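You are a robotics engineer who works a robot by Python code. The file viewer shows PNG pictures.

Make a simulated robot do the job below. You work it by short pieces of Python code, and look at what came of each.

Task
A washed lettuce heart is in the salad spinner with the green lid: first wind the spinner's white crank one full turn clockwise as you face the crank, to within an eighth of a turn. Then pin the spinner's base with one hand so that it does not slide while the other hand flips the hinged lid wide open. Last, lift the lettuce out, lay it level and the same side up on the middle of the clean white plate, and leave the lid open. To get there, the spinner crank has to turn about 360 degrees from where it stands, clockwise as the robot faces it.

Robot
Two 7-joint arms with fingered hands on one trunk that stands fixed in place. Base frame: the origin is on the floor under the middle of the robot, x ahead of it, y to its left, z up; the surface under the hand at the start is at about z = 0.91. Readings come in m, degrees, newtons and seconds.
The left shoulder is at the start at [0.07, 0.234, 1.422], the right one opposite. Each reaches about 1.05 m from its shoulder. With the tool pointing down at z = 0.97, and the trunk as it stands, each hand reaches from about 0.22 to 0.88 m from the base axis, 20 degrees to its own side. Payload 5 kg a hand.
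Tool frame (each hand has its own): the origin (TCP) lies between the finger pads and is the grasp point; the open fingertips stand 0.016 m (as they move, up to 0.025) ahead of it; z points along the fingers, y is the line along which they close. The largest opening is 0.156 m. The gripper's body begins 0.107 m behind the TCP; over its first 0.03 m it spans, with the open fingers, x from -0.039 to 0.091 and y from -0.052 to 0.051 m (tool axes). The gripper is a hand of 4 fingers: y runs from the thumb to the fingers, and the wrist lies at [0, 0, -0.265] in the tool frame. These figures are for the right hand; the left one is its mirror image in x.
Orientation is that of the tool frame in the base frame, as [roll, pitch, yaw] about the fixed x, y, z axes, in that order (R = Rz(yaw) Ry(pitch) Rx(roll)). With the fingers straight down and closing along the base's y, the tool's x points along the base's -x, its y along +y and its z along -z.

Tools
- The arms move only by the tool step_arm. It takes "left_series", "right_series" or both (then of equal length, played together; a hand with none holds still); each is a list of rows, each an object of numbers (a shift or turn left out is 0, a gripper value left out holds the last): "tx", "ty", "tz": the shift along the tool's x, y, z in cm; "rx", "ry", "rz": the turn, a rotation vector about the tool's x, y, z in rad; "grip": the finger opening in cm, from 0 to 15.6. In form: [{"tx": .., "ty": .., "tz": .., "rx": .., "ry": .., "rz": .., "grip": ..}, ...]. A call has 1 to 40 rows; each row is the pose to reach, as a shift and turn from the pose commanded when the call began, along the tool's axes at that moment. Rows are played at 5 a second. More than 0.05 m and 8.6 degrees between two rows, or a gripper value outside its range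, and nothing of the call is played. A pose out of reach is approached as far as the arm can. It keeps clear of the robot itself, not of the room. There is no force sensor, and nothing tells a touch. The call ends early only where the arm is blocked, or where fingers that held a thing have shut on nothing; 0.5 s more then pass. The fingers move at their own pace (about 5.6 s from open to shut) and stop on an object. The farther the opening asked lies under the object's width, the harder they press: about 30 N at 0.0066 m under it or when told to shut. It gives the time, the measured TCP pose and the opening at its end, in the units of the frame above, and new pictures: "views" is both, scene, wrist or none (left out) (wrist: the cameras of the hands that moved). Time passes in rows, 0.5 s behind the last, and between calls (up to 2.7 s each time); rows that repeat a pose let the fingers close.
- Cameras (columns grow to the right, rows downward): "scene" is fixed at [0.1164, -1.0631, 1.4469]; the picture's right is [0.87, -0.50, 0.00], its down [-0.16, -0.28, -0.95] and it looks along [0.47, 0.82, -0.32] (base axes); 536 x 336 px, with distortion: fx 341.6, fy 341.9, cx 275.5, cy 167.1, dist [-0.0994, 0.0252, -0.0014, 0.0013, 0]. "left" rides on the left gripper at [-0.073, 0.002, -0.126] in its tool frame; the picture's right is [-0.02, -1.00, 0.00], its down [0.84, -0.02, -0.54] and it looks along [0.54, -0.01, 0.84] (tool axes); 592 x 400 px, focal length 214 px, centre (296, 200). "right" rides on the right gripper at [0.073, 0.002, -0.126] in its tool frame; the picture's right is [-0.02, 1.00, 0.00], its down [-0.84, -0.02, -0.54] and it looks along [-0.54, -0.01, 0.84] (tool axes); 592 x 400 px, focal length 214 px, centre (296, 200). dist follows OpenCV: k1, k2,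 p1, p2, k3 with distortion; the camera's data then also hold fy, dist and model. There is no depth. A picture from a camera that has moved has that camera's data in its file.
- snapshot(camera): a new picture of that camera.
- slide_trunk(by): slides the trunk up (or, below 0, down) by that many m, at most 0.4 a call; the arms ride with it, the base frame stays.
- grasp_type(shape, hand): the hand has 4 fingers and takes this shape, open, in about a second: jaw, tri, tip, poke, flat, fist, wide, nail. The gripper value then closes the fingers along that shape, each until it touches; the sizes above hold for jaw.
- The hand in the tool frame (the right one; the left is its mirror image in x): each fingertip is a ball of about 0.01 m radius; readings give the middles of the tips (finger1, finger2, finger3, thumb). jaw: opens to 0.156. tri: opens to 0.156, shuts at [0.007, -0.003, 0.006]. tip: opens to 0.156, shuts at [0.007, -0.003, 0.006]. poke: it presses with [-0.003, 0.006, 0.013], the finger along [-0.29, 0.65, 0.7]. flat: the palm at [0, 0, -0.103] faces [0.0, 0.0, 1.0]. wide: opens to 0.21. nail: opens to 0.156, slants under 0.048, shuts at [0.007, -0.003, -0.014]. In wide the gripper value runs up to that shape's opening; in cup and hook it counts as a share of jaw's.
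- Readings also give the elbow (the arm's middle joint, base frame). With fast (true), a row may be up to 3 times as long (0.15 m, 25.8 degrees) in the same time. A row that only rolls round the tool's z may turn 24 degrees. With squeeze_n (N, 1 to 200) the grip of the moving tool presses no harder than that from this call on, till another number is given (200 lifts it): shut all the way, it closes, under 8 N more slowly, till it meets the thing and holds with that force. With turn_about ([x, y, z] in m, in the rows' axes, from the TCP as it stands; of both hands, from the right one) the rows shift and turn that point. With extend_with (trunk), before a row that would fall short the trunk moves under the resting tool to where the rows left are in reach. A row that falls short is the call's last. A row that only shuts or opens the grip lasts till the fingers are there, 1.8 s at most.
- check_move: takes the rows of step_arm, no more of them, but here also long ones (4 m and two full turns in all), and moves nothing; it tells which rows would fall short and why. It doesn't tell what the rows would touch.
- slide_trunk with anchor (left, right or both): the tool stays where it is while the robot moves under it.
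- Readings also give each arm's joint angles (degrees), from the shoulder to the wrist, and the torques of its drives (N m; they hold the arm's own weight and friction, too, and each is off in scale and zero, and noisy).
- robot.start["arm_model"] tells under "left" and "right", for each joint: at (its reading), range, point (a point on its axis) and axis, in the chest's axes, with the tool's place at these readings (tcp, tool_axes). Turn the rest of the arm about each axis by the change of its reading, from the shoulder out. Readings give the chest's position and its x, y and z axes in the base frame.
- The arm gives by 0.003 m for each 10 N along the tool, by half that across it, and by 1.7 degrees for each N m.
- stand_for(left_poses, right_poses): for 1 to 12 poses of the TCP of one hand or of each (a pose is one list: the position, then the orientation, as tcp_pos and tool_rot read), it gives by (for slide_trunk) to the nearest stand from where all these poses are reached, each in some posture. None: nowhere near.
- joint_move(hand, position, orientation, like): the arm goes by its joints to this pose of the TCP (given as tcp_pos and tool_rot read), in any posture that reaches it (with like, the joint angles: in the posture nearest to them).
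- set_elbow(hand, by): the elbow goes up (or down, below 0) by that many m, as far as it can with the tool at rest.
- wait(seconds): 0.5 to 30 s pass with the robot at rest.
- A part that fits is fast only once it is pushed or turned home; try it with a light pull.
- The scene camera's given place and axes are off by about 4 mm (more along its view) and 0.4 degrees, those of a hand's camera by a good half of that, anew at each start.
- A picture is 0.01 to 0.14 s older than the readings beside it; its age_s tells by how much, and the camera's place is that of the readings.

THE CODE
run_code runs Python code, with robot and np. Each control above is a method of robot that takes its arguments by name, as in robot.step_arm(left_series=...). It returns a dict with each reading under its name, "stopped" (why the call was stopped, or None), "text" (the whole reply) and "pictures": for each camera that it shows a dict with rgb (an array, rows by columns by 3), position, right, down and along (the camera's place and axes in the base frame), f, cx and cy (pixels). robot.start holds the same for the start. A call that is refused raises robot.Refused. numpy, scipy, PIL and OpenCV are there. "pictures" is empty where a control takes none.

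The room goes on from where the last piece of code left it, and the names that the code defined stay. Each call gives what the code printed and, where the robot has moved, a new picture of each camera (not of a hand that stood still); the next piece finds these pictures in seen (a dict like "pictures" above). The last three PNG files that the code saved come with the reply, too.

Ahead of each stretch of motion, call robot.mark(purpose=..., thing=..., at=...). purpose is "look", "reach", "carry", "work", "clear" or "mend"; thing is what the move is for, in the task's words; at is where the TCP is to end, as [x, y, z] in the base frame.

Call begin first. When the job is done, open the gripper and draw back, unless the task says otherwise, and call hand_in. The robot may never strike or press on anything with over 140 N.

Request:
begin()

```text
The code runs in /workdir/runs/start0.
time_s: 0.0
left_tcp_pos: [0.5339, -0.0299, 1.3988]
left_tool_rot: [180.0, -0.1, -180.0]
left_gripper_width: 0.1561
left_shape: jaw
left_fingertips: [[-0.0214, 0.088, 0.0059], [0.0222, 0.0884, 0.0055], [0.0222, -0.0878, 0.0059], [-0.0221, -0.0877, 0.0059]]
left_joint angles: [108.2, 23.9, -81.6, 83.6, -74.5, 107.1, -26.6]
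left_joint torques: [23.04, 0.98, 11.9, -3.56, 0.59, -0.16, 0.31]
left_elbow: [0.3867, 0.344, 1.5334]
right_tcp_pos: [0.3731, -0.3829, 1.3972]
right_tool_rot: [-179.9, 0.0, -179.9]
right_gripper_width: 0.1557
right_shape: jaw
right_fingertips: [[0.0226, 0.0868, 0.0058], [-0.0219, 0.0873, 0.0059], [-0.0212, -0.087, 0.0064], [0.0223, -0.0873, 0.0059]]
right_joint angles: [40.2, 116.3, -16.3, 118.4, -59.2, 102.4, 108.9]
right_joint torques: [7.08, 12.05, 12.06, -6.48, 1.26, -0.02, -0.04]
right_elbow: [-0.0005, -0.5542, 1.5513]
trunk travel left (down, up): [-0.808, 0.132]
chest position: [-0.0003, -0.0006, 1.4231]
chest axes: [[1.0, 0.0, -0.0001], [0.0, 1.0, 0.0002], [0.0001, -0.0002, 1.0]]
at 0 s; pictures: scene, right, left
```

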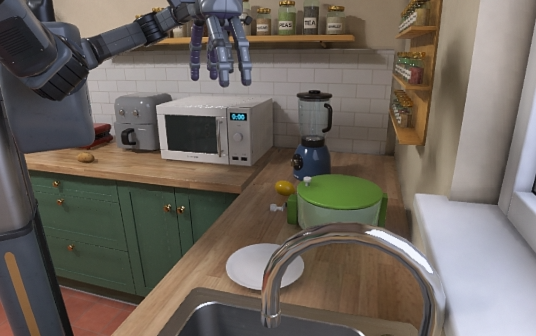

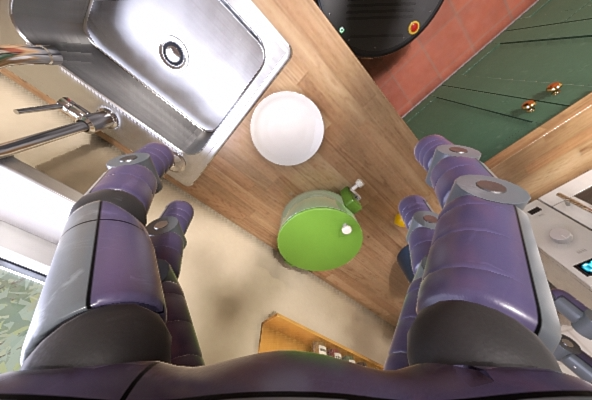

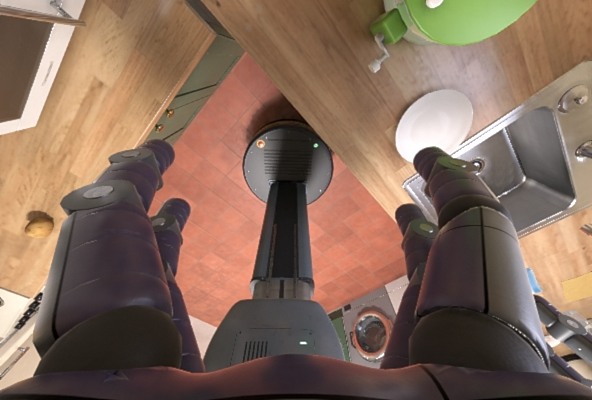

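```python
import cv2, json
from PIL import Image
S=robot.start
print(S.keys())
for k,p in S['pictures'].items():
    print(k,{a:(b if a!='rgb' else b.shape) for a,b in p.items()})
print(S['arm_model'])
def crop(p,box,s,name):
    im=Image.fromarray(p['rgb']).crop(box); im=im.resize((im.width*s,im.height*s),Image.BICUBIC); im.save(name)
P0=S['pictures']
crop(P0['scene'],(210,150,410,300),6,'a.png')
crop(P0['right'],(230,80,410,290),6,'b.png')
crop(P0['left'],(350,0,550,180),6,'c.png')
```

```text
dict_keys(['stopped', 'text', 'time_s', 'left_tcp_pos', 'left_tool_rot', 'left_gripper_width', 'left_shape', 'left_fingertips', 'left_joint angles', 'left_joint torques', 'left_elbow', 'right_tcp_pos', 'right_tool_rot', 'right_gripper_width', 'right_shape', 'right_fingertips', 'right_joint angles', 'right_joint torques', 'right_elbow', 'trunk travel left (down, up)', 'chest position', 'chest axes', 'pictures', 'arm_model'])
scene {'position': array([ 0.1164, -1.0631,  1.4469]), 'right': array([ 0.8666, -0.499 ,  0.    ]), 'down': array([-0.1596, -0.2771, -0.9475]), 'along': array([ 0.4728,  0.8211, -0.3198]), 'f': 341.6, 'cx': 275.5, 'cy': 167.1, 'fy': 341.9, 'dist': array([-0.0994,  0.0252, -0.0014,  0.0013,  0.    ]), 'model': 'radial', 'age_s': 0.092, 'rgb': (336, 536, 3)}
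right {'position': array([ 0.3009, -0.3807,  1.5242]), 'right': array([ 0.0221,  0.9998, -0.0014]), 'down': array([ 0.838 , -0.0177,  0.5454]), 'along': array([ 0.5452, -0.0133, -0.8382]), 'f': 214.5, 'cx': 296.0, 'cy': 200.0, 'age_s': 0.054, 'rgb': (400, 592, 3)}
left {'position': array([ 0.6062, -0.0283,  1.5258]), 'right': array([ 0.0233, -0.9997,  0.0022]), 'down': array([-0.8378, -0.0184,  0.5456]), 'along': array([-0.5455, -0.0145, -0.8381]), 'f': 214.5, 'cx': 296.0, 'cy': 200.0, 'age_s': 0.027, 'rgb': (400, 592, 3)}
{'left': {'at': [108.23, 23.87, -81.58, 83.64, -74.51, 107.12, -26.63], 'range': [[-66.0, 170.0], [-23.0, 147.0], [-147.0, 147.0], [2.0, 144.0], [-164.0, 164.0], [-115.0, 115.0], [-172.0, 172.0]], 'point': [[0.0698, 0.1572, 0.0001], [0.0698, 0.2338, 0.0001], [0.1614, 0.2765, 0.0302], [0.386, 0.3463, 0.1093], [0.471, 0.2473, 0.1575], [0.5335, -0.0286, 0.2422], [0.5335, -0.0286, 0.1872]], 'axis': [[0.0, -1.0, 0.0002], [-0.313, 0.0002, 0.9497], [-0.8685, -0.4046, -0.2862], [0.3659, -0.1341, -0.9209], [-0.4284, 0.8542, -0.2946], [0.8939, 0.4483, -0.0001], [-0.0001, 0.0003, 1.0]], 'slides': [False, False, False, False, False, False, False], 'tcp': [0.5335, -0.0287, -0.0224], 'tool_axes': [[-1.0, 0.0, -0.0001], [0.0, 1.0, -0.0003], [0.0001, -0.0003, -1.0]]}, 'right': {'at': [40.23, 116.34, -16.35, 118.35, -59.15, 102.41, 108.87], 'range': [[-66.0, 170.0], [-23.0, 147.0], [-147.0, 147.0], [2.0, 144.0], [-164.0, 164.0], [-115.0, 115.0], [-172.0, 172.0]], 'point': [[0.0698, -0.1568, 0.0001], [0.0698, -0.2334, 0.0001], [0.0396, -0.3278, 0.0358], [-0.0015, -0.5524, 0.1332], [0.1291, -0.5375, 0.1788], [0.3728, -0.3826, 0.2406], [0.3728, -0.3826, 0.1856]], 'axis': [[0.0, -1.0, 0.0002], [-0.7634, -0.0001, -0.646], [-0.2866, -0.8961, 0.3388], [-0.3407, 0.4258, 0.8382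], [0.9241, 0.3158, 0.2152], [-0.3232, 0.9463, -0.0004], [0.0004, -0.0003, -1.0]], 'slides': [False, False, False, False, False, False, False], 'tcp': [0.3729, -0.3826, -0.0241], 'tool_axes': [[-1.0, 0.0001, -0.0004], [0.0001, 1.0, -0.0003], [0.0004, -0.0003, -1.0]]}}
at 0 s; pictures: a.png, b.png, c.png
```

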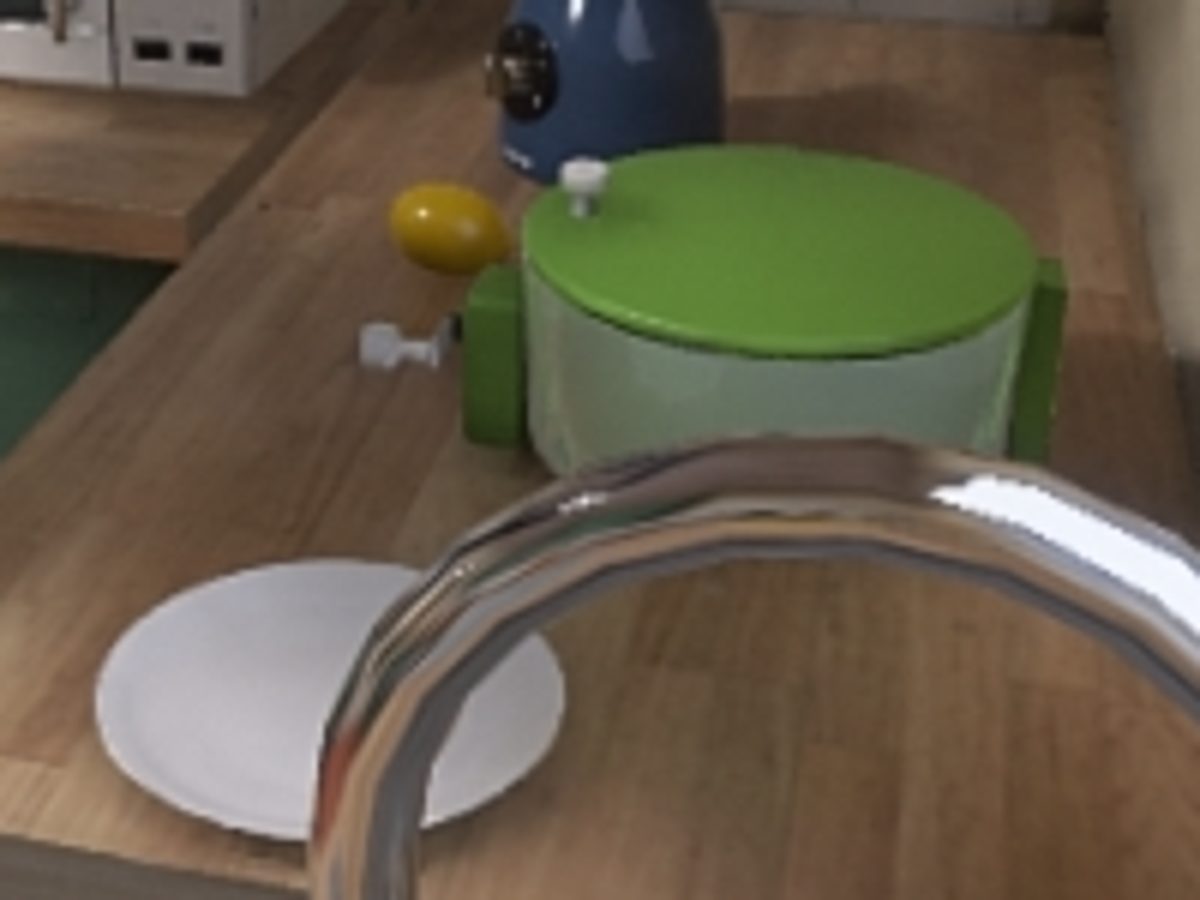

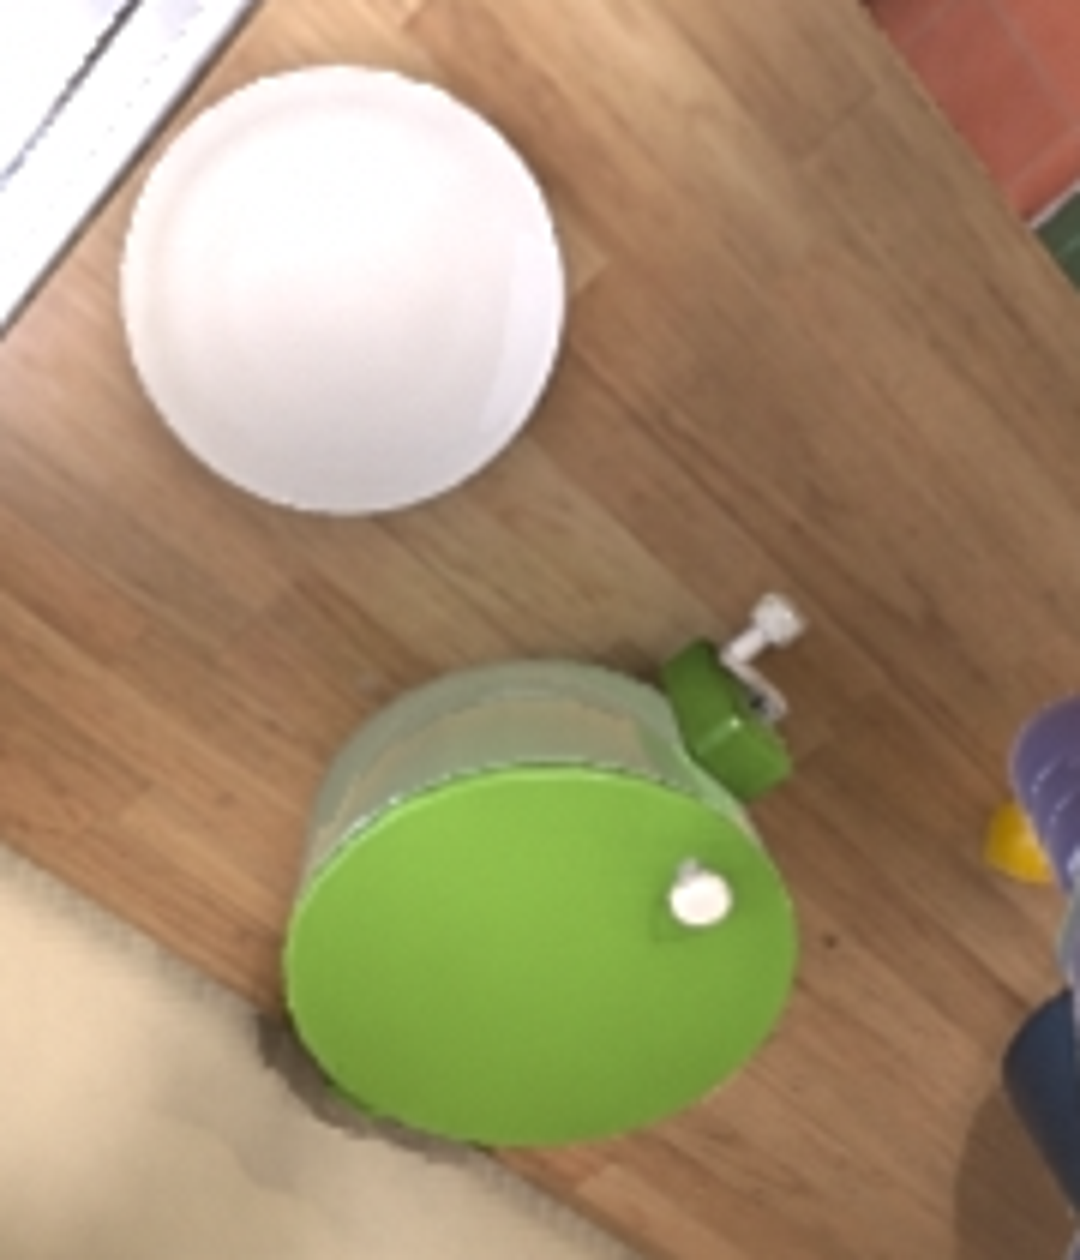

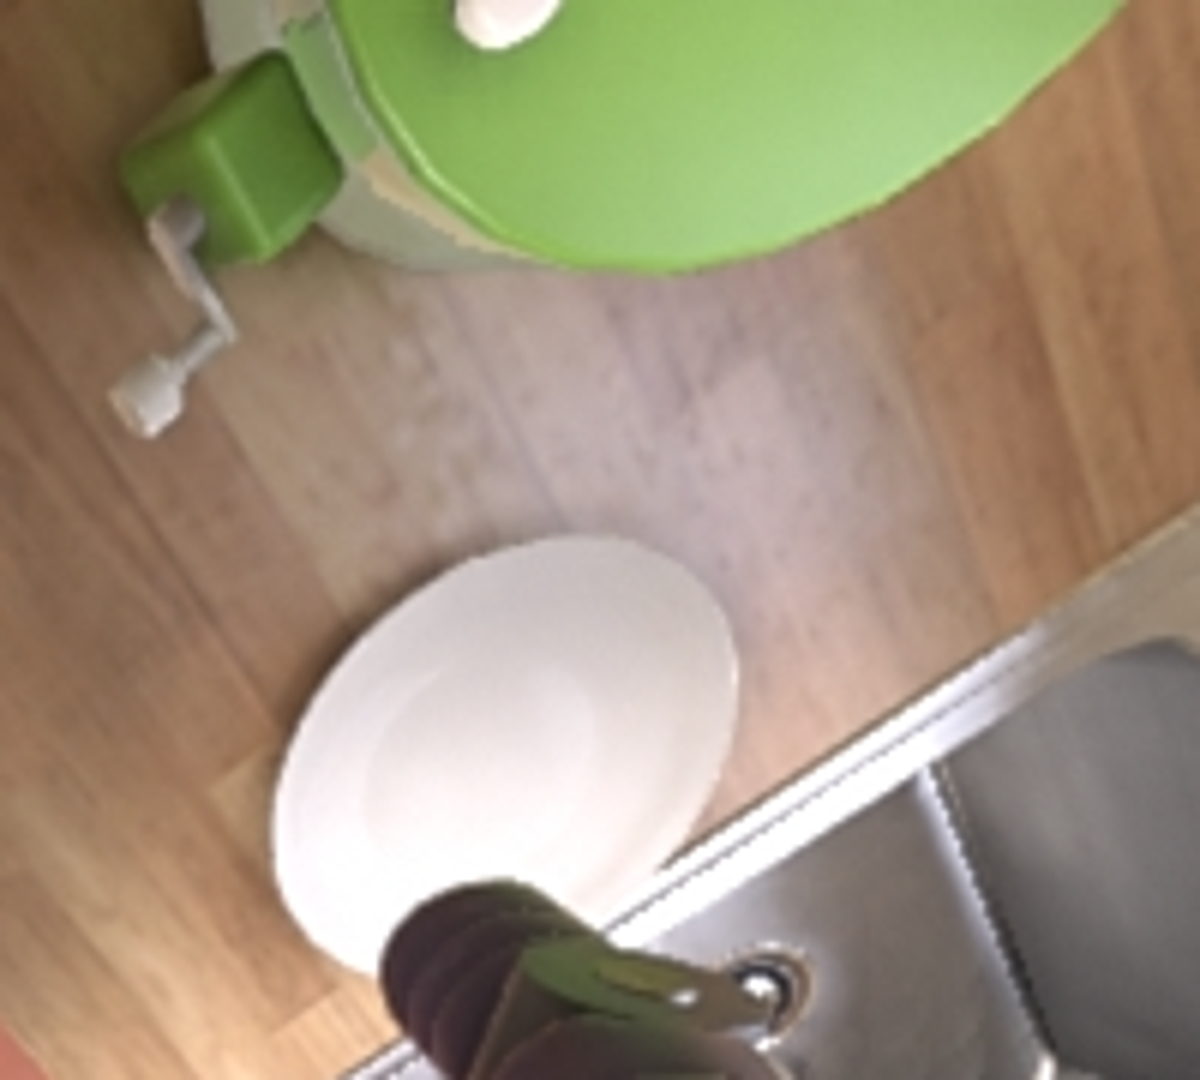

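```python
from scipy.spatial.transform import Rotation as Rot
from scipy.optimize import least_squares
np.set_printoptions(precision=4,suppress=True)
def ray(p,uv):
    u,v=uv
    fy=p.get('fy',p['f'])
    if 'dist' in p:
        K=np.array([[p['f'],0,p['cx']],[0,fy,p['cy']],[0,0,1]])
        x,y=cv2.undistortPoints(np.array([[[u,v]]],float),K,np.array(p['dist']))[0,0]
    else: x,y=(u-p['cx'])/p['f'],(v-p['cy'])/fy
    d=x*p['right']+y*p['down']+p['along']
    return np.array(p['position']),d/np.linalg.norm(d)
def proj(p,X):
    X=np.atleast_2d(X)-p['position']
    c=np.stack([X@p['right'],X@p['down'],X@p['along']],1)
    x=c[:,0]/c[:,2];y=c[:,1]/c[:,2]
    if 'dist' in p:
        k1,k2,p1,p2,k3=p['dist'];r=x*x+y*y;g=1+k1*r+k2*r*r+k3*r**3
        x,y=x*g+2*p1*x*y+p2*(r+2*x*x),y*g+p1*(r+2*y*y)+2*p2*x*y
    return np.stack([p['f']*x+p['cx'],p.get('fy',p['f'])*y+p['cy']],1)
def tri(obs):
    A=np.zeros((3,3));b=np.zeros(3)
    for p,uv in obs:
        o,d=ray(p,uv);M=np.eye(3)-np.outer(d,d);A+=M;b+=M@o
    X=np.linalg.solve(A,b)
    return X,[np.round(proj(p,X)[0]-uv,1) for p,uv in obs]
def onz(p,uv,z):
    o,d=ray(p,uv);return o+d*(z-o[2])/d[2]
a=lambda x,y:(P0['scene'],(210+x/6,150+y/6))
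b=lambda x,y:(P0['right'],(230+x/6,80+y/6))
c=lambda x,y:(P0['left'],(350+x/6,y/6))
print('crank knob',tri([a(380,345),b(777,620),c(147,400)]))
print('crank elbow',tri([a(437,352),b(730,658),c(228,332)]))
print('crank hub',tri([a(447,326),b(774,705),c(165,225)]))
print('lid knob top',tri([a(584,168),b(701,900),c(510,0)]))
print('lid knob base',tri([a(584,213),b(690,870)]))
print('box top front right',tri([a(465,304),b(740,718),c(265,258)]))
print('box top front left',tri([a(487,267),b(790,768),c(200,125)]))
def fitcirc(obs,x0):
    def f(x):
        r=[]
        for p,uv in obs:
            X=onz(p,uv,x[2]);r.append(np.hypot(*(X[:2]-x[:2]))-x[3])
        return r
    s=least_squares(f,x0);return s.x,np.round(s.fun,4)
print('lid',fitcirc([a(523,235),a(600,318),a(800,357),a(1038,265),a(950,183),a(750,145),a(950,338),b(287,960),b(540,768),b(795,940),b(520,1145),b(700,1090),b(350,1090),b(380,815),b(700,800),c(640,272),c(450,205),c(335,10),c(880,200),c(1100,30)],[.75,-.2,1.03,.12]))
print('plate',fitcirc([a(96,705),a(330,560),a(565,700),a(280,838),a(160,610),a(500,790),b(122,285),b(340,65),b(565,295),b(345,515),b(500,130),b(190,450),c(272,830),c(590,535),c(738,690),c(400,605)],[.5,-.4,.93,.1]))
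for uv in [(313,0),(402,120),(420,145)]: print('edge',onz(P0['right'],uv,.91))
for uv in [b(0,845)[1],b(640,1255)[1]]: print('wall',onz(P0['right'],uv,.91))
```

```text
crank knob (array([ 0.6016, -0.2028,  0.9773]), [array([-0.6,  0.2]), array([ 0.6, -0.4]), array([ 1.4, -1.5])])
crank elbow (array([ 0.6225, -0.2253,  0.9782]), [array([-0.8, -0. ]), array([-0.2, -0.2]), array([ 0.8, -1.6])])
crank hub (array([ 0.6503, -0.197 ,  0.9756]), [array([ 0.3, -0.1]), array([ 0.6, -0.7]), array([ 0.7, -0.5])])
lid knob top (array([ 0.6949, -0.2489,  1.0735]), [array([-1.3,  0.6]), array([ 0.4, -0.2]), array([ 3.4, -3.7])])
lid knob base (array([ 0.6987, -0.2504,  1.0497]), [array([-0.2,  0.2]), array([-0.1,  0.3])])
box top front right (array([ 0.6418, -0.2234,  1.0013]), [array([-0.5, -0.2]), array([-0.2, -0.5]), array([ 0.6, -1.4])])
box top front left (array([ 0.6738, -0.1939,  1.0027]), [array([-0.6,  0.4]), array([0.2, 0.3]), array([ 0.8, -0.8])])
lid (array([ 0.7697, -0.3194,  1.0457,  0.1325]), array([-0.0042,  0.0051,  0.007 , -0.0006,  0.0049,  0.0095,  0.0019,
       -0.0047, -0.0024, -0.0033, -0.0021, -0.0064, -0.0033, -0.0022,
       -0.0015,  0.0012,  0.0016,  0.0009, -0.0003, -0.0013]))
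plate (array([ 0.4612, -0.4078,  0.9349,  0.0993]), array([-0.0014,  0.003 ,  0.0018,  0.0015, -0.0021,  0.0001,  0.0013,
       -0.0011, -0.0005,  0.0023, -0.0001,  0.0028,  0.0039, -0.005 ,
       -0.0045, -0.002 ]))
edge [ 0.194  -0.3431  0.91  ]
edge [ 0.4444 -0.0935  0.91  ]
edge [ 0.5162 -0.0235  0.91  ]
wall [ 0.786  -0.6332  0.91  ]
wall [ 1.2022 -0.2111  0.91  ]
at 0 s; pictures: none, as the robot has not moved
```

```python
U=np.array([1,-1,0])/2**.5;V=np.array([1,1,0])/2**.5;Z=np.array([0,0,1.])
C=np.stack([U,V,Z],1)
W=lambda u,v,z:C@np.array([u,v,z])
toC=lambda X:np.array(X)@C
def onu(p,uv,u):
    o,d=ray(p,uv);return o+d*(u-o@U)/(d@U)
def onv(p,uv,v):
    o,d=ray(p,uv);return o+d*(v-o@V)/(d@V)
print('rack',[toC(onu(P0['scene'],uv,1.0)) for uv in [(424,143),(441,0)]], [toC(onu(P0['right'],uv,1.0)) for uv in [(275,312),(383,363)]])
print('rack front corner',toC(tri([(P0['scene'],(399,141)),(P0['right'],(262,322))])[0]))
print('hinge post top',[toC(onv(*a(x,y),v)) for x,y in [(1062,260),(1065,288),(1037,288)] for v in (.28,.32,.36)])
print('lemon',toC(onz(*a(450,228),.935)),'blender',toC(onz(P0['scene'],(312,182),.91)))
print('wall scene',[toC(onz(P0['scene'],uv,.91)) for uv in [(394,157),(409,230)]])
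print('sill',[toC(onu(P0['scene'],uv,1.0)) for uv in [(415,195),(450,330)]])
crop(P0['scene'],(268,0,536,336),4,'a.png')
crop(P0['right'],(0,0,592,400),2,'b.png')

def Rof(rpy): return Rot.from_euler('xyz',rpy,degrees=True).as_matrix()
def rpy(R): return Rot.from_matrix(R).as_euler('xyz',degrees=True)
def Rt(t,yaw=0,roll=0):
    t=np.radians(t)
    z=U*np.cos(t)-Z*np.sin(t);x=-U*np.sin(t)-Z*np.cos(t)
    R=np.stack([x,V,z],1)
    return Rot.from_euler('z',yaw,degrees=True).as_matrix()@R@Rot.from_euler('z',roll,degrees=True).as_matrix()
cmd={h:(np.array(S[h+'_tcp_pos']),Rof(S[h+'_tool_rot'])) for h in('left','right')}
def rows(h,poses):
    p0,R0=cmd[h];out=[]
    for p,R,g in poses:
        d=R0.T@(p-p0)*100;r=Rot.from_matrix(R0.T@R).as_rotvec()
        o=dict(tx=d[0],ty=d[1],tz=d[2],rx=r[0],ry=r[1],rz=r[2]);o={k:float(v) for k,v in o.items()}
        if g is not None:o['grip']=float(g)
        out.append(o)
    return out
def ease(s): return .5*s+.5*(s*s*(3-2*s))
def line(p0,R0,p1,R1,n,g=None,mid=None,e=ease):
    rv=Rot.from_matrix(R0.T@R1).as_rotvec();out=[]
    for i in range(1,n+1):
        s=e(i/n)
        p=p0+(p1-p0)*s if mid is None else (1-s)**2*p0+2*s*(1-s)*mid+s*s*p1
        out.append((p,R0@Rot.from_rotvec(rv*s).as_matrix(),g))
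    return out
ps=line(*cmd['left'],W(.50,.282,1.012),Rt(25),18,5)
print(robot.check_move(left_series=rows('left',ps))['text'])
circ=[(W(.565,.32-.04*np.cos(q),.977-.04*np.sin(q)),Rt(25),None) for q in np.radians(np.arange(0,361,45))]
print(robot.check_move(left_series=rows('left',ps+circ+[(W(.62,.32,.99),Rt(25),None)]))['text'])
```

```text
rack [array([1.    , 0.3293, 1.2076]), array([1.    , 0.3346, 1.5827])] [array([1.    , 0.3483, 1.156 ]), array([1.    , 0.9448, 1.1415])]
rack front corner [0.9282 0.2559 1.2352]
hinge post top [array([0.9104, 0.28  , 1.0644]), array([0.9136, 0.32  , 1.0483]), array([0.9168, 0.36  , 1.0322]), array([0.9133, 0.28  , 1.0501]), array([0.9166, 0.32  , 1.0334]), array([0.92  , 0.36  , 1.0167]), array([0.9003, 0.28  , 1.0487]), array([0.9031, 0.32  , 1.032 ]), array([0.9059, 0.36  , 1.0152])]
lemon [0.5436 0.5546 0.935 ] blender [0.6268 0.712  0.91  ]
wall scene [array([0.9993, 1.1994, 0.91  ]), array([0.9994, 0.3669, 0.91  ])]
sill [array([1.    , 0.3571, 1.0365]), array([ 1.    , -0.1904,  1.0242])]
every row is in reach
left fingertips at the last pose, as now bent (base frame): [[0.626, -0.101, 1.03], [0.613, -0.088, 0.99], [0.489, -0.213, 0.99], [0.502, -0.226, 1.03]]
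every row is in reach
left fingertips at the last pose, as now bent (base frame): [[0.738, -0.159, 1.009], [0.725, -0.146, 0.969], [0.6, -0.271, 0.968], [0.613, -0.284, 1.008]]
at 0 s; pictures: scene, a.png, b.png
```

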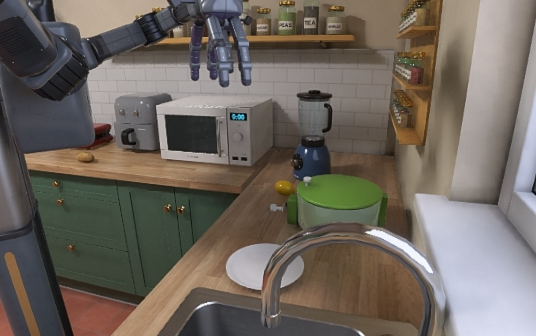

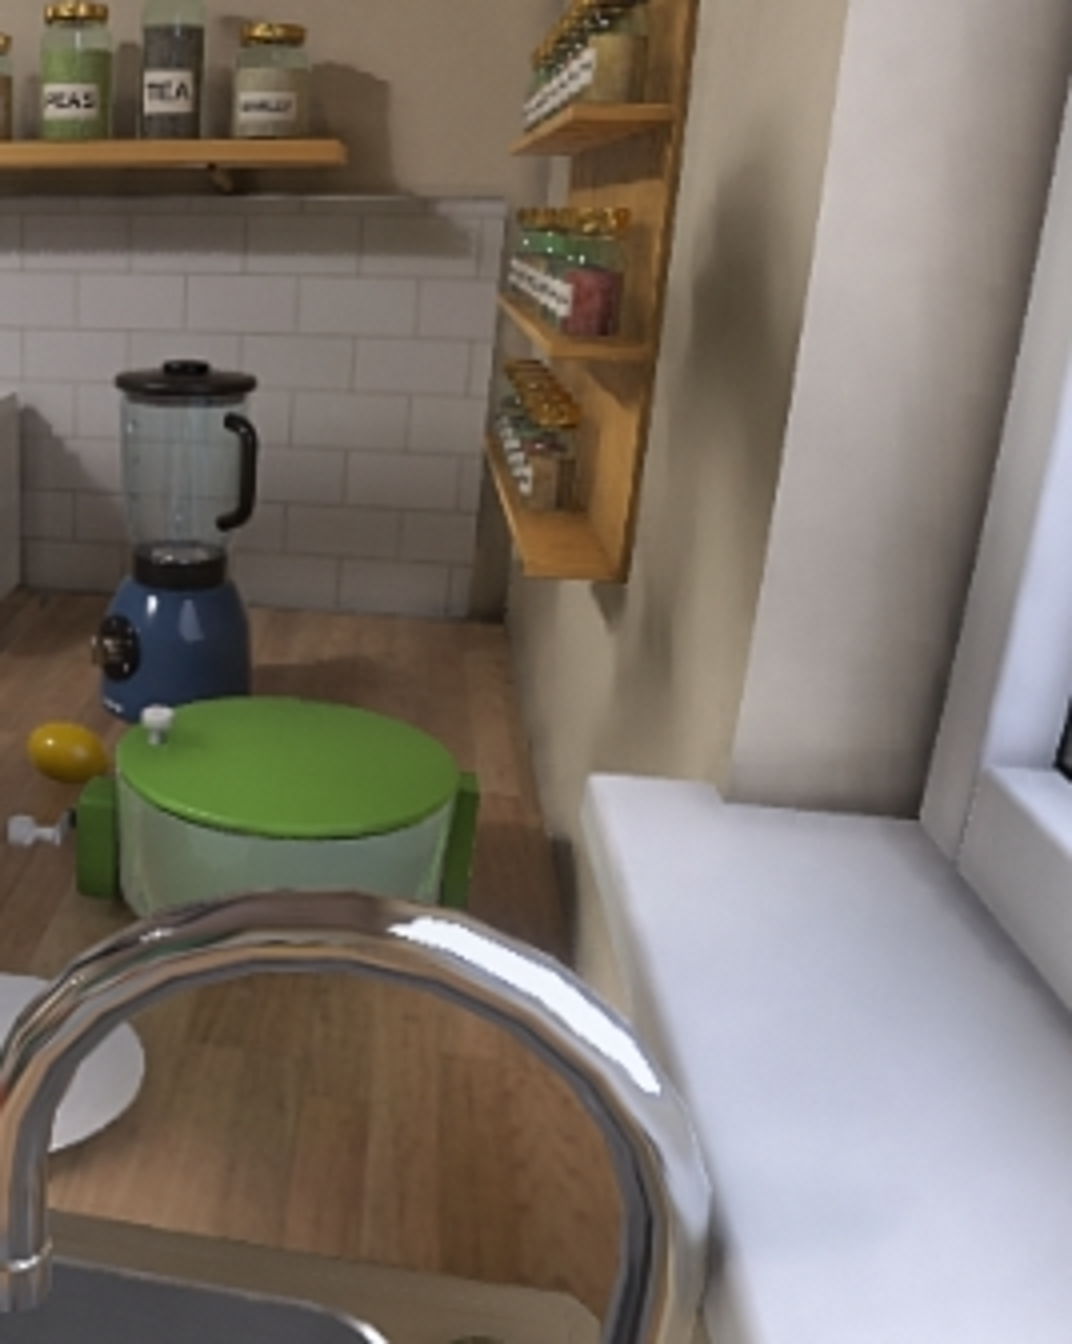

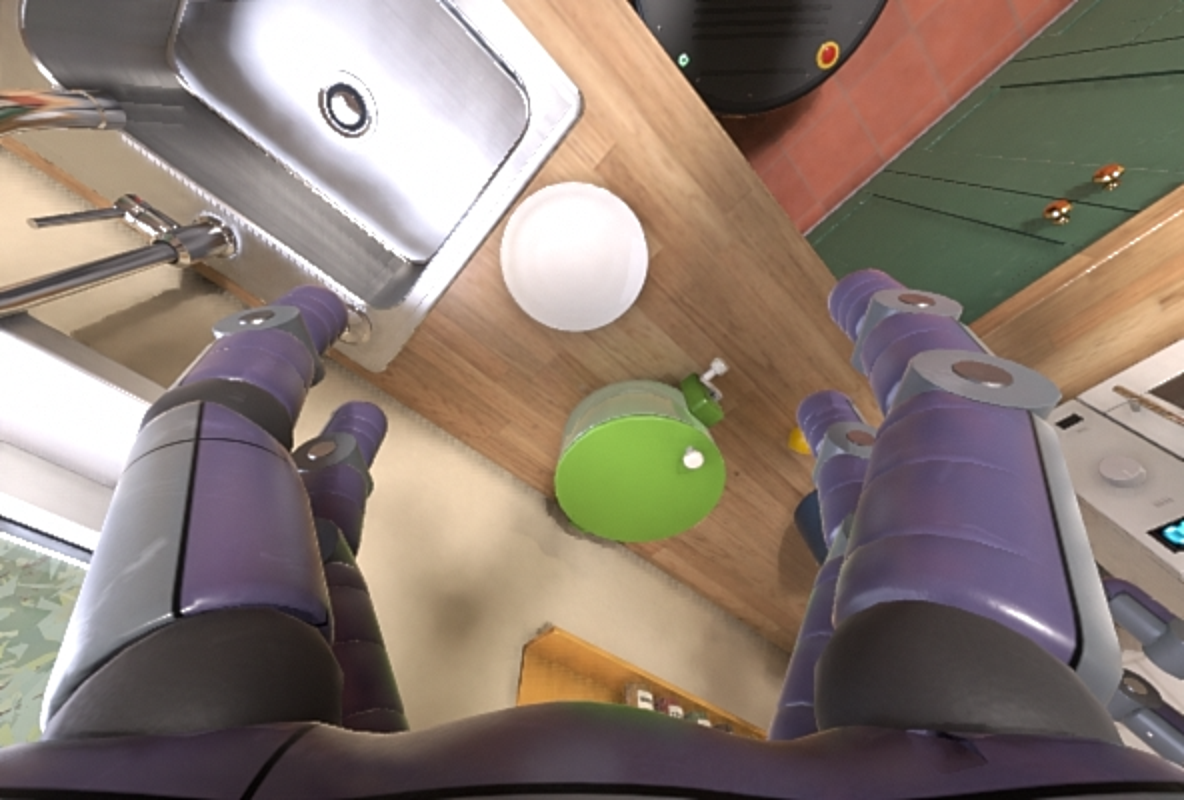

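```python
s4=lambda x,y:(P0['scene'],(268+x/4,y/4))
r2=lambda x,y:(P0['right'],(x/2,y/2))
for n,o in [('front',[s4(524,577),r2(550,627)]),('back',[s4(625,582),r2(524,645)])]:
    X,r=tri(o);print(n,toC(X),r)
for v in (.28,.32):
  print(v,[toC(onv(*s4(x,y),v)) for x,y in [(524,577),(625,582),(551,345),(551,358),(571,108),(571,120),(697,0)]])
crop(P0['right'],(240,230,400,370),7,'b.png')
crop(P0['scene'],(360,170,410,240),14,'a.png')
```

```text
front [0.9292 0.2937 1.2089] [array([ 0.2, -0.3]), array([ 0.1, -0.5])]
back [0.9968 0.3025 1.2063] [array([-0.2,  0.3]), array([-0.1,  0.3])]
0.28 [array([0.9274, 0.28  , 1.2112]), array([0.9933, 0.28  , 1.2125]), array([0.9284, 0.28  , 1.3668]), array([0.9293, 0.28  , 1.3585]), array([0.9264, 0.28  , 1.5125]), array([0.9271, 0.28  , 1.5054]), array([0.9938, 0.28  , 1.5753])]
0.32 [array([0.9313, 0.32  , 1.2013]), array([1.    , 0.32  , 1.2027]), array([0.9324, 0.32  , 1.3635]), array([0.9333, 0.32  , 1.3548]), array([0.9303, 0.32  , 1.5153]), array([0.931 , 0.32  , 1.5079]), array([1.0006, 0.32  , 1.5807])]
at 0 s; pictures: b.png, a.png
```

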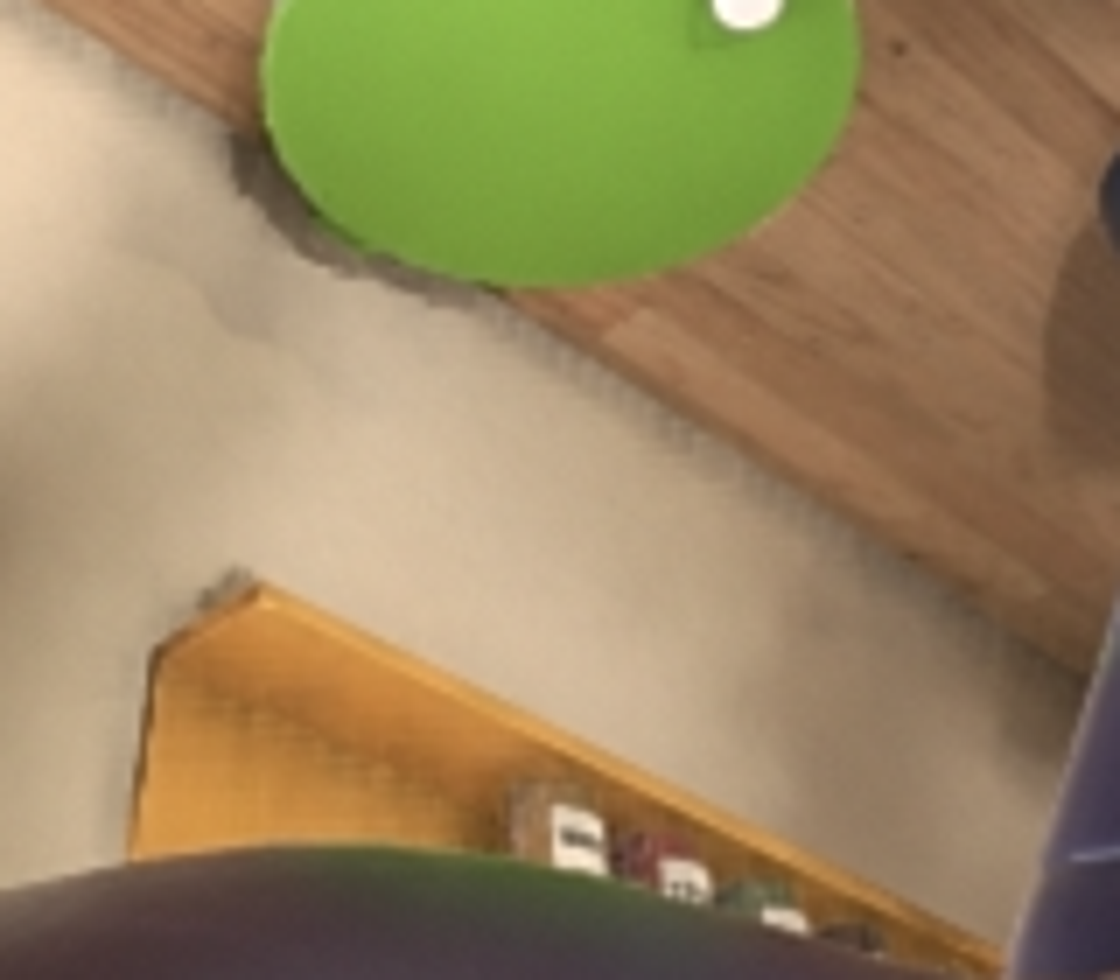

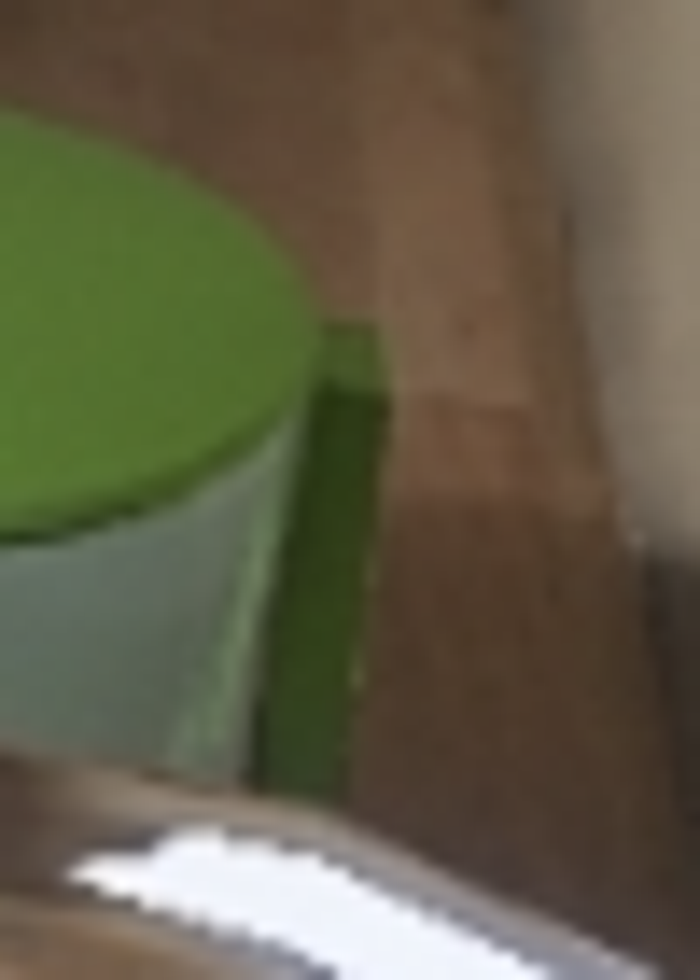

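```python
last=S
def go(left=None,right=None,**kw):
    global last
    args={}
    if left: args['left_series']=rows('left',left)
    if right: args['right_series']=rows('right',right)
    r=robot.step_arm(**args,**kw);last=r
    for h,ps in(('left',left),('right',right)):
        if ps:
            cmd[h]=(ps[-1][0],ps[-1][1])
            show(h)
    if r['stopped']: print('STOPPED',r['stopped'],r['text'])
    return r
def tips(h,r=None):
    r=r or last
    return np.array(r[h+'_tcp_pos'])+np.array(r[h+'_fingertips'])@Rof(r[h+'_tool_rot']).T
def show(h):
    r=last;p=np.array(r[h+'_tcp_pos']);R=Rof(r[h+'_tool_rot'])
    print(h,'t',r['time_s'],'uvz',toC(p),'err',toC(p-cmd[h][0]),'rot err',np.degrees(Rot.from_matrix(cmd[h][1].T@R).as_rotvec()).round(2),'w',r[h+'_gripper_width'])
    print(' tips',r[h+'_fingertips']);print(' q',r[h+'_joint angles'],'tau',r[h+'_joint torques'],'elbow',toC(r[h+'_elbow']))
robot.mark(purpose='reach',thing="spinner's white crank",at=W(.565,.282,.977).tolist())
r=robot.grasp_type(shape='tri',hand='left');print(r['left_fingertips'])
ps=line(*cmd['left'],W(.505,.282,1.005),Rt(25),18,4.5,mid=W(.42,.30,1.12))
r=go(left=ps)
```

```text
[[-0.0214, 0.088, 0.0059], [0.0222, 0.0884, 0.0055], [0.0222, -0.0878, 0.0059], [-0.0221, -0.0877, 0.0059]]
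left t 4.7 uvz [0.4813 0.2911 1.0413] err [-0.0237  0.0091  0.0363] rot err [-3.4   8.51 -5.48] w 0.0443
 tips [[-0.0215, 0.0314, 0.0065], [0.0225, 0.0318, 0.006], [0.022, -0.0316, 0.006], [-0.021, -0.0322, 0.0059]]
 q [61.1, 38.2, -88.6, 118.1, -163.7, 47.2, -27.0] tau [17.6, 0.46, 11.22, 6.46, -0.33, -1.09, 0.39] elbow [-0.0657  0.5346  1.2818]
at 5 s; pictures: scene, left
```

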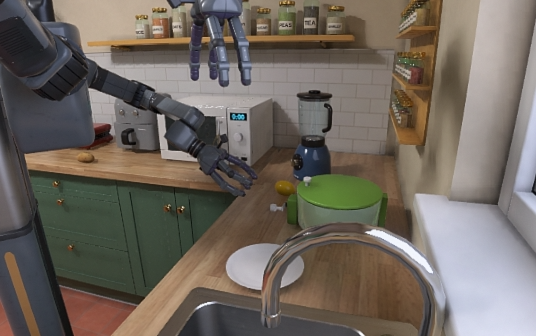

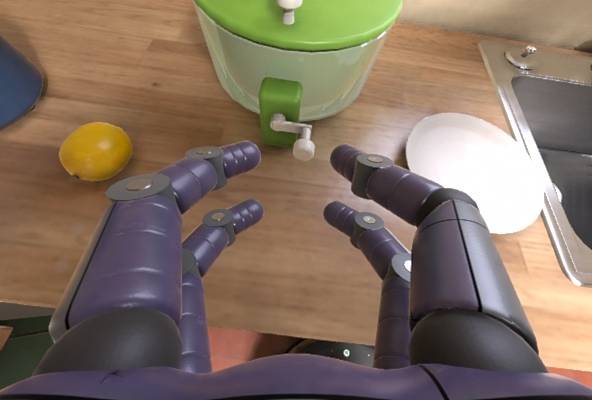

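```python
print(last['text'])
P1=dict(seen)
crop(P1['left'],(185,0,415,170),5,'a.png')
crop(P1['left'],(250,70,330,170),10,'b.png')
```

```text
time_s: 4.7
left_tcp_pos: [0.5462, -0.1345, 1.0413]
left_tool_rot: [-174.4, 56.2, 145.3]
left_gripper_width: 0.0443
left_shape: tri
left_fingertips: [[-0.0215, 0.0314, 0.0065], [0.0225, 0.0318, 0.006], [0.022, -0.0316, 0.006], [-0.021, -0.0322, 0.0059]]
left_joint angles: [61.1, 38.2, -88.6, 118.1, -163.7, 47.2, -27.0]
left_joint torques: [17.6, 0.46, 11.22, 6.46, -0.33, -1.09, 0.39]
left_elbow: [0.3316, 0.4245, 1.2818]
left hand out of reach, approached as far as the arm can: row 15 (row 15: joint 5 at its end (1 is at the shoulder); short by 0.007 m and 2.0 degrees)
right_tcp_pos: [0.3734, -0.3828, 1.3969]
right_tool_rot: [-179.9, 0.0, -179.9]
right_gripper_width: 0.1557
right_shape: jaw
right_fingertips: [[0.0226, 0.0868, 0.0058], [-0.0219, 0.0873, 0.0059], [-0.0212, -0.087, 0.0064], [0.0223, -0.0873, 0.0059]]
right_joint angles: [40.2, 116.3, -16.3, 118.3, -59.2, 102.5, 108.8]
right_joint torques: [6.34, 11.63, 11.8, -6.91, 1.2, 0.12, -0.05]
right_elbow: [-0.0005, -0.5542, 1.5513]
left joints allow a turn about the tool's z of: [150.0, -280.0]
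trunk travel left (down, up): [-0.808, 0.132]
chest position: [-0.0005, 0.0009, 1.4211]
chest axes: [[1.0, -0.0001, 0.0002], [0.0001, 1.0, -0.0005], [-0.0002, 0.0005, 1.0]]
at 5 s; pictures: a.png, b.png
```

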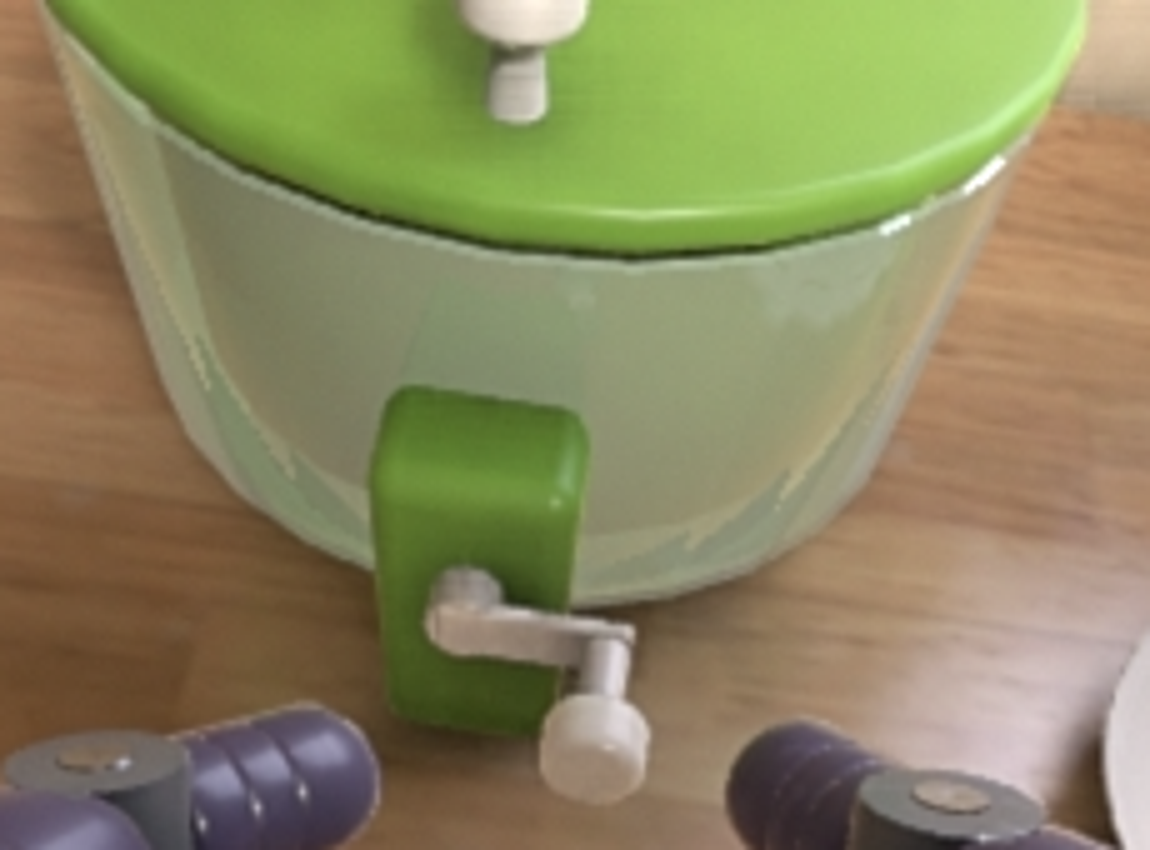

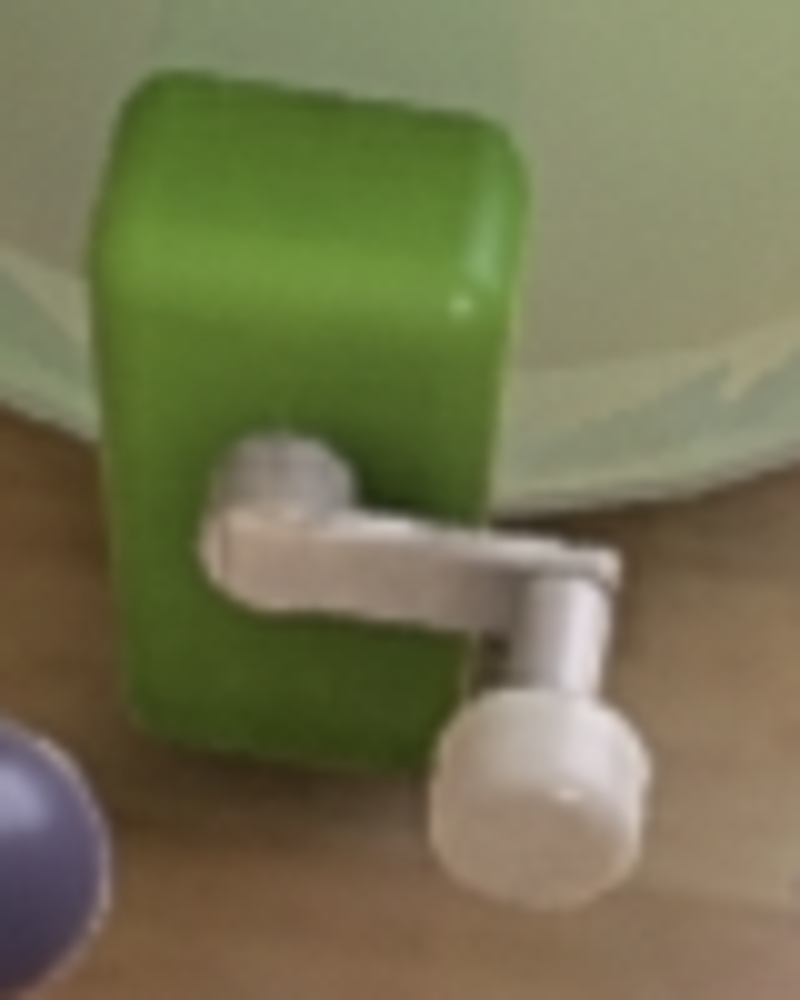

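```python
cmd['left']=(ps[14][0],ps[14][1]);show('left')
AM=S['arm_model']
def fk(h,q,cz=1.422,full=False):
    m=AM[h];R=np.eye(3);t=np.zeros(3);pts=[]
    for i in range(7):
        pt=np.array(m['point'][i]);ax=np.array(m['axis'][i]);ax=ax/np.linalg.norm(ax)
        pts.append(R@pt+t+[0,0,cz])
        Ri=Rot.from_rotvec(ax*np.radians(q[i]-m['at'][i])).as_matrix()
        t=t+R@(pt-Ri@pt);R=R@Ri
    p=R@np.array(m['tcp'])+t+[0,0,cz];Rr=R@np.array(m['tool_axes']).T
    return (p,Rr,pts) if full else (p,Rr)
p,R=fk('left',last['left_joint angles']);print(p,rpy(R))
def ik(h,p,R,q0,cz=1.422,ez=None):
    q0=np.array(q0,float)
    def f(q):
        pp,RR,pts=fk(h,q,cz,True)
        r=list((pp-p)*100)+list(Rot.from_matrix(R.T@RR).as_rotvec()*30)+list((q-q0)*1e-4)
        if ez is not None:r.append((pts[3][2]-ez)*3)
        return r
    s=least_squares(f,q0);pp,RR,pts=fk(h,s.x,cz,True)
    return s.x,np.linalg.norm(pp-p),pts[3]
for cz in(1.422,1.32,1.25):
  for de in(-.1,-.17,-.24,-.3):
    print(cz,de)
    for pos in [(.565,.28,1.0),(.565,.32,.96),(.565,.36,1.0),(.62,.32,.97)]:
        q,e,el=ik('left',W(*pos),Rt(15),last['left_joint angles'],cz,cz+de);print('   ',q.round(0),round(e,4),toC(el))
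d=lambda x,y:(P1['left'],(250+x/10,70+y/10))
e5=lambda x,y:(P1['left'],(185+x/5,y/5))
for n,o in [('knob',[a(380,345),b(777,620),c(147,400),d(540,797)]),('elbow',[a(437,352),b(730,658),c(228,332),d(565,610)]),('hub',[a(447,326),b(774,705),c(165,225),d(272,553)]),('lidknob base',[a(584,213),b(690,870),e5(519,108)])]:
    X,r=tri(o);print(n,toC(X),r)
```

```text
left t 4.7 uvz [0.4813 0.2911 1.0413] err [-0.0041  0.0042  0.0062] rot err [-0.34  1.1  -0.66] w 0.0443
 tips [[-0.0215, 0.0314, 0.0065], [0.0225, 0.0318, 0.006], [0.022, -0.0316, 0.006], [-0.021, -0.0322, 0.0059]]
 q [61.1, 38.2, -88.6, 118.1, -163.7, 47.2, -27.0] tau [17.6, 0.46, 11.22, 6.46, -0.33, -1.09, 0.39] elbow [-0.0657  0.5346  1.2818]
[ 0.5458 -0.1349  1.0413] [-174.604    56.1855  145.1898]
1.422 -0.1
    [  75.   20. -116.  104. -207.   45.   21.] 0.0 [0.0475 0.5111 1.322 ]
    [  76.   19. -122.   98. -214.   44.   32.] 0.0 [0.0536 0.5076 1.322 ]
    [  74.   28. -113.  102. -212.   35.   23.] 0.0 [0.0043 0.531  1.322 ]
    [  76.   13. -119.   89. -211.   40.   31.] 0.0 [0.0847 0.4872 1.322 ]
1.422 -0.17
    [  60.   27.  -99.  104. -206.   37.    3.] 0.0 [-0.0097  0.5051  1.252 ]
    [  60.   27. -102.   98. -215.   34.   13.] 0.0 [-0.0107  0.5054  1.252 ]
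    [  57.   33.  -92.  101. -206.   26.    1.] 0.0 [-0.0484  0.5165  1.252 ]
    [  61.   20. -100.   89. -210.   30.   11.] 0.0 [0.0287 0.488  1.252 ]
1.422 -0.24
    [  41.   29.  -78.  103. -199.   28.  -21.] 0.0 [-0.0616  0.4676  1.182 ]
    [  41.   29.  -79.   97. -207.   22.  -13.] 0.0 [-0.0656  0.4684  1.182 ]
    [  38.   33.  -69.   97. -185.   16.  -36.] 0.0 [-0.0896  0.472   1.182 ]
    [  44.   22.  -78.   88. -200.   20.  -18.] 0.0 [-0.0191  0.4546  1.182 ]
1.422 -0.3
    [  22.   24.  -58.  100. -181.   20.  -56.] 0.0 [-0.0994  0.3998  1.1221]
    [  22.   24.  -56.   91. -174.   11.  -63.] 0.0 [-0.1012  0.4     1.1221]
    [  21.   25.  -50.   90. -141.   10.  -97.] 0.0 [-0.1112  0.4006  1.1221]
    [  26.   17.  -56.   81. -164.   10.  -74.] 0.0 [-0.0495  0.3884  1.1221]
1.32 -0.1
    [  73.   30.  -99.  113. -190.   41.   -2.] 0.0 [-0.0031  0.5338  1.22  ]
    [  73.   31. -104.  109. -198.   36.    6.] 0.0 [-0.0103  0.5362  1.22  ]
    [  71.   37.  -95.  109. -188.   29.   -6.] 0.0 [-0.0473  0.5461  1.22  ]
    [  74.   24. -101.  100. -193.   33.    4.] 0.0 [0.0295 0.5203 1.22  ]
1.32 -0.17
    [  57.   32.  -84.  112. -185.   36.  -20.] 0.0 [-0.0412  0.5148  1.15  ]
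    [  56.   34.  -86.  108. -191.   30.  -15.] 0.0 [-0.053   0.5174  1.15  ]
    [  54.   38.  -77.  107. -175.   25.  -31.] 0.0 [-0.0793  0.5218  1.15  ]
    [  58.   27.  -84.   98. -186.   28.  -19.] 0.0 [-0.0075  0.5043  1.15  ]
1.32 -0.24
    [  39.   30.  -66.  111. -178.   32.  -43.] 0.0 [-0.075   0.4701  1.08  ]
    [  38.   32.  -66.  105. -178.   25.  -44.] 0.0 [-0.0885  0.4719  1.08  ]
    [  35.   34.  -58.  105. -159.   23.  -63.] 0.0 [-0.1026  0.4731  1.08  ]
    [  41.   25.  -66.   96. -173.   24.  -49.] 0.0 [-0.038   0.4614  1.08  ]
1.32 -0.3
    [  22.   24.  -50.  109. -167.   30.  -70.] 0.0 [-0.0987  0.3997  1.0201]
    [  21.   25.  -48.  102. -159.   22.  -79.] 0.0 [-0.1102  0.4005  1.0201]
    [  20.   25.  -42.  102. -145.   25.  -93.] 0.0 [-0.1121  0.4005  1.0201]
    [  25.   18.  -49.   93. -156.   23.  -83.] 0.0 [-0.0564  0.3908  1.0201]
1.25 -0.1
    [  71.   33.  -89.  117. -176.   41.  -16.] 0.0 [-0.022   0.5398  1.15  ]
    [  71.   35.  -93.  113. -182.   35.  -11.] 0.0 [-0.0365  0.5437  1.15  ]
    [  69.   40.  -85.  112. -169.   29.  -24.] 0.0 [-0.066   0.5494  1.15  ]
    [  72.   28.  -91.  104. -178.   33.  -14.] 0.0 [0.0072 0.5299 1.15  ]
1.25 -0.17
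    [  55.   33.  -75.  116. -172.   39.  -34.] 0.0 [-0.0479  0.5163  1.08  ]
    [  54.   36.  -76.  112. -175.   32.  -32.] 0.0 [-0.0664  0.5199  1.08  ]
    [  52.   39.  -68.  111. -160.   29.  -47.] 0.0 [-0.0858  0.5225  1.08  ]
    [  57.   28.  -75.  102. -170.   31.  -36.] 0.0 [-0.0182  0.5081  1.08  ]
1.25 -0.24
    [  39.   29.  -59.  115. -167.   38.  -54.] 0.0 [-0.0701  0.4693  1.01  ]
    [  37.   32.  -59.  110. -165.   30.  -56.] 0.0 [-0.0901  0.4721  1.01  ]
    [  35.   33.  -51.  109. -151.   31.  -70.] 0.0 [-0.0979  0.4728  1.01  ]
    [  41.   24.  -59.  101. -162.   30.  -60.] 0.0 [-0.0381  0.4614  1.01  ]
1.25 -0.3
    [  23.   22.  -46.  114. -162.   39.  -75.] 0.0 [-0.0842  0.3978  0.95  ]
    [  21.   24.  -44.  109. -155.   31.  -82.] 0.0 [-0.1027  0.4001  0.9501]
    [  21.   23.  -37.  108. -145.   35.  -92.] 0.0 [-0.0981  0.3997  0.9501]
    [  26.   16.  -44.  100. -154.   32.  -86.] 0.0 [-0.0478  0.3876  0.9501]
knob [0.5679 0.2839 0.9745] [array([-0.7,  0.7]), array([ 1. , -0.7]), array([ 0.2, -2. ]), array([ 2.2, -3.2])]
elbow [0.5982 0.2834 0.974 ] [array([-1. ,  0.8]), array([ 0.4, -0.7]), array([-1. , -2.1]), array([ 2.5, -4.9])]
hub [0.5984 0.3212 0.9733] [array([0.2, 0.5]), array([ 0.8, -1.1]), array([-0.1, -0.4]), array([ 0. , -3.5])]
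lidknob base [0.6706 0.3205 1.0447] [array([-0.2,  1.3]), array([ 0.5, -0.3]), array([-0.7, -5.8])]
at 5 s; pictures: none, as the robot has not moved
```

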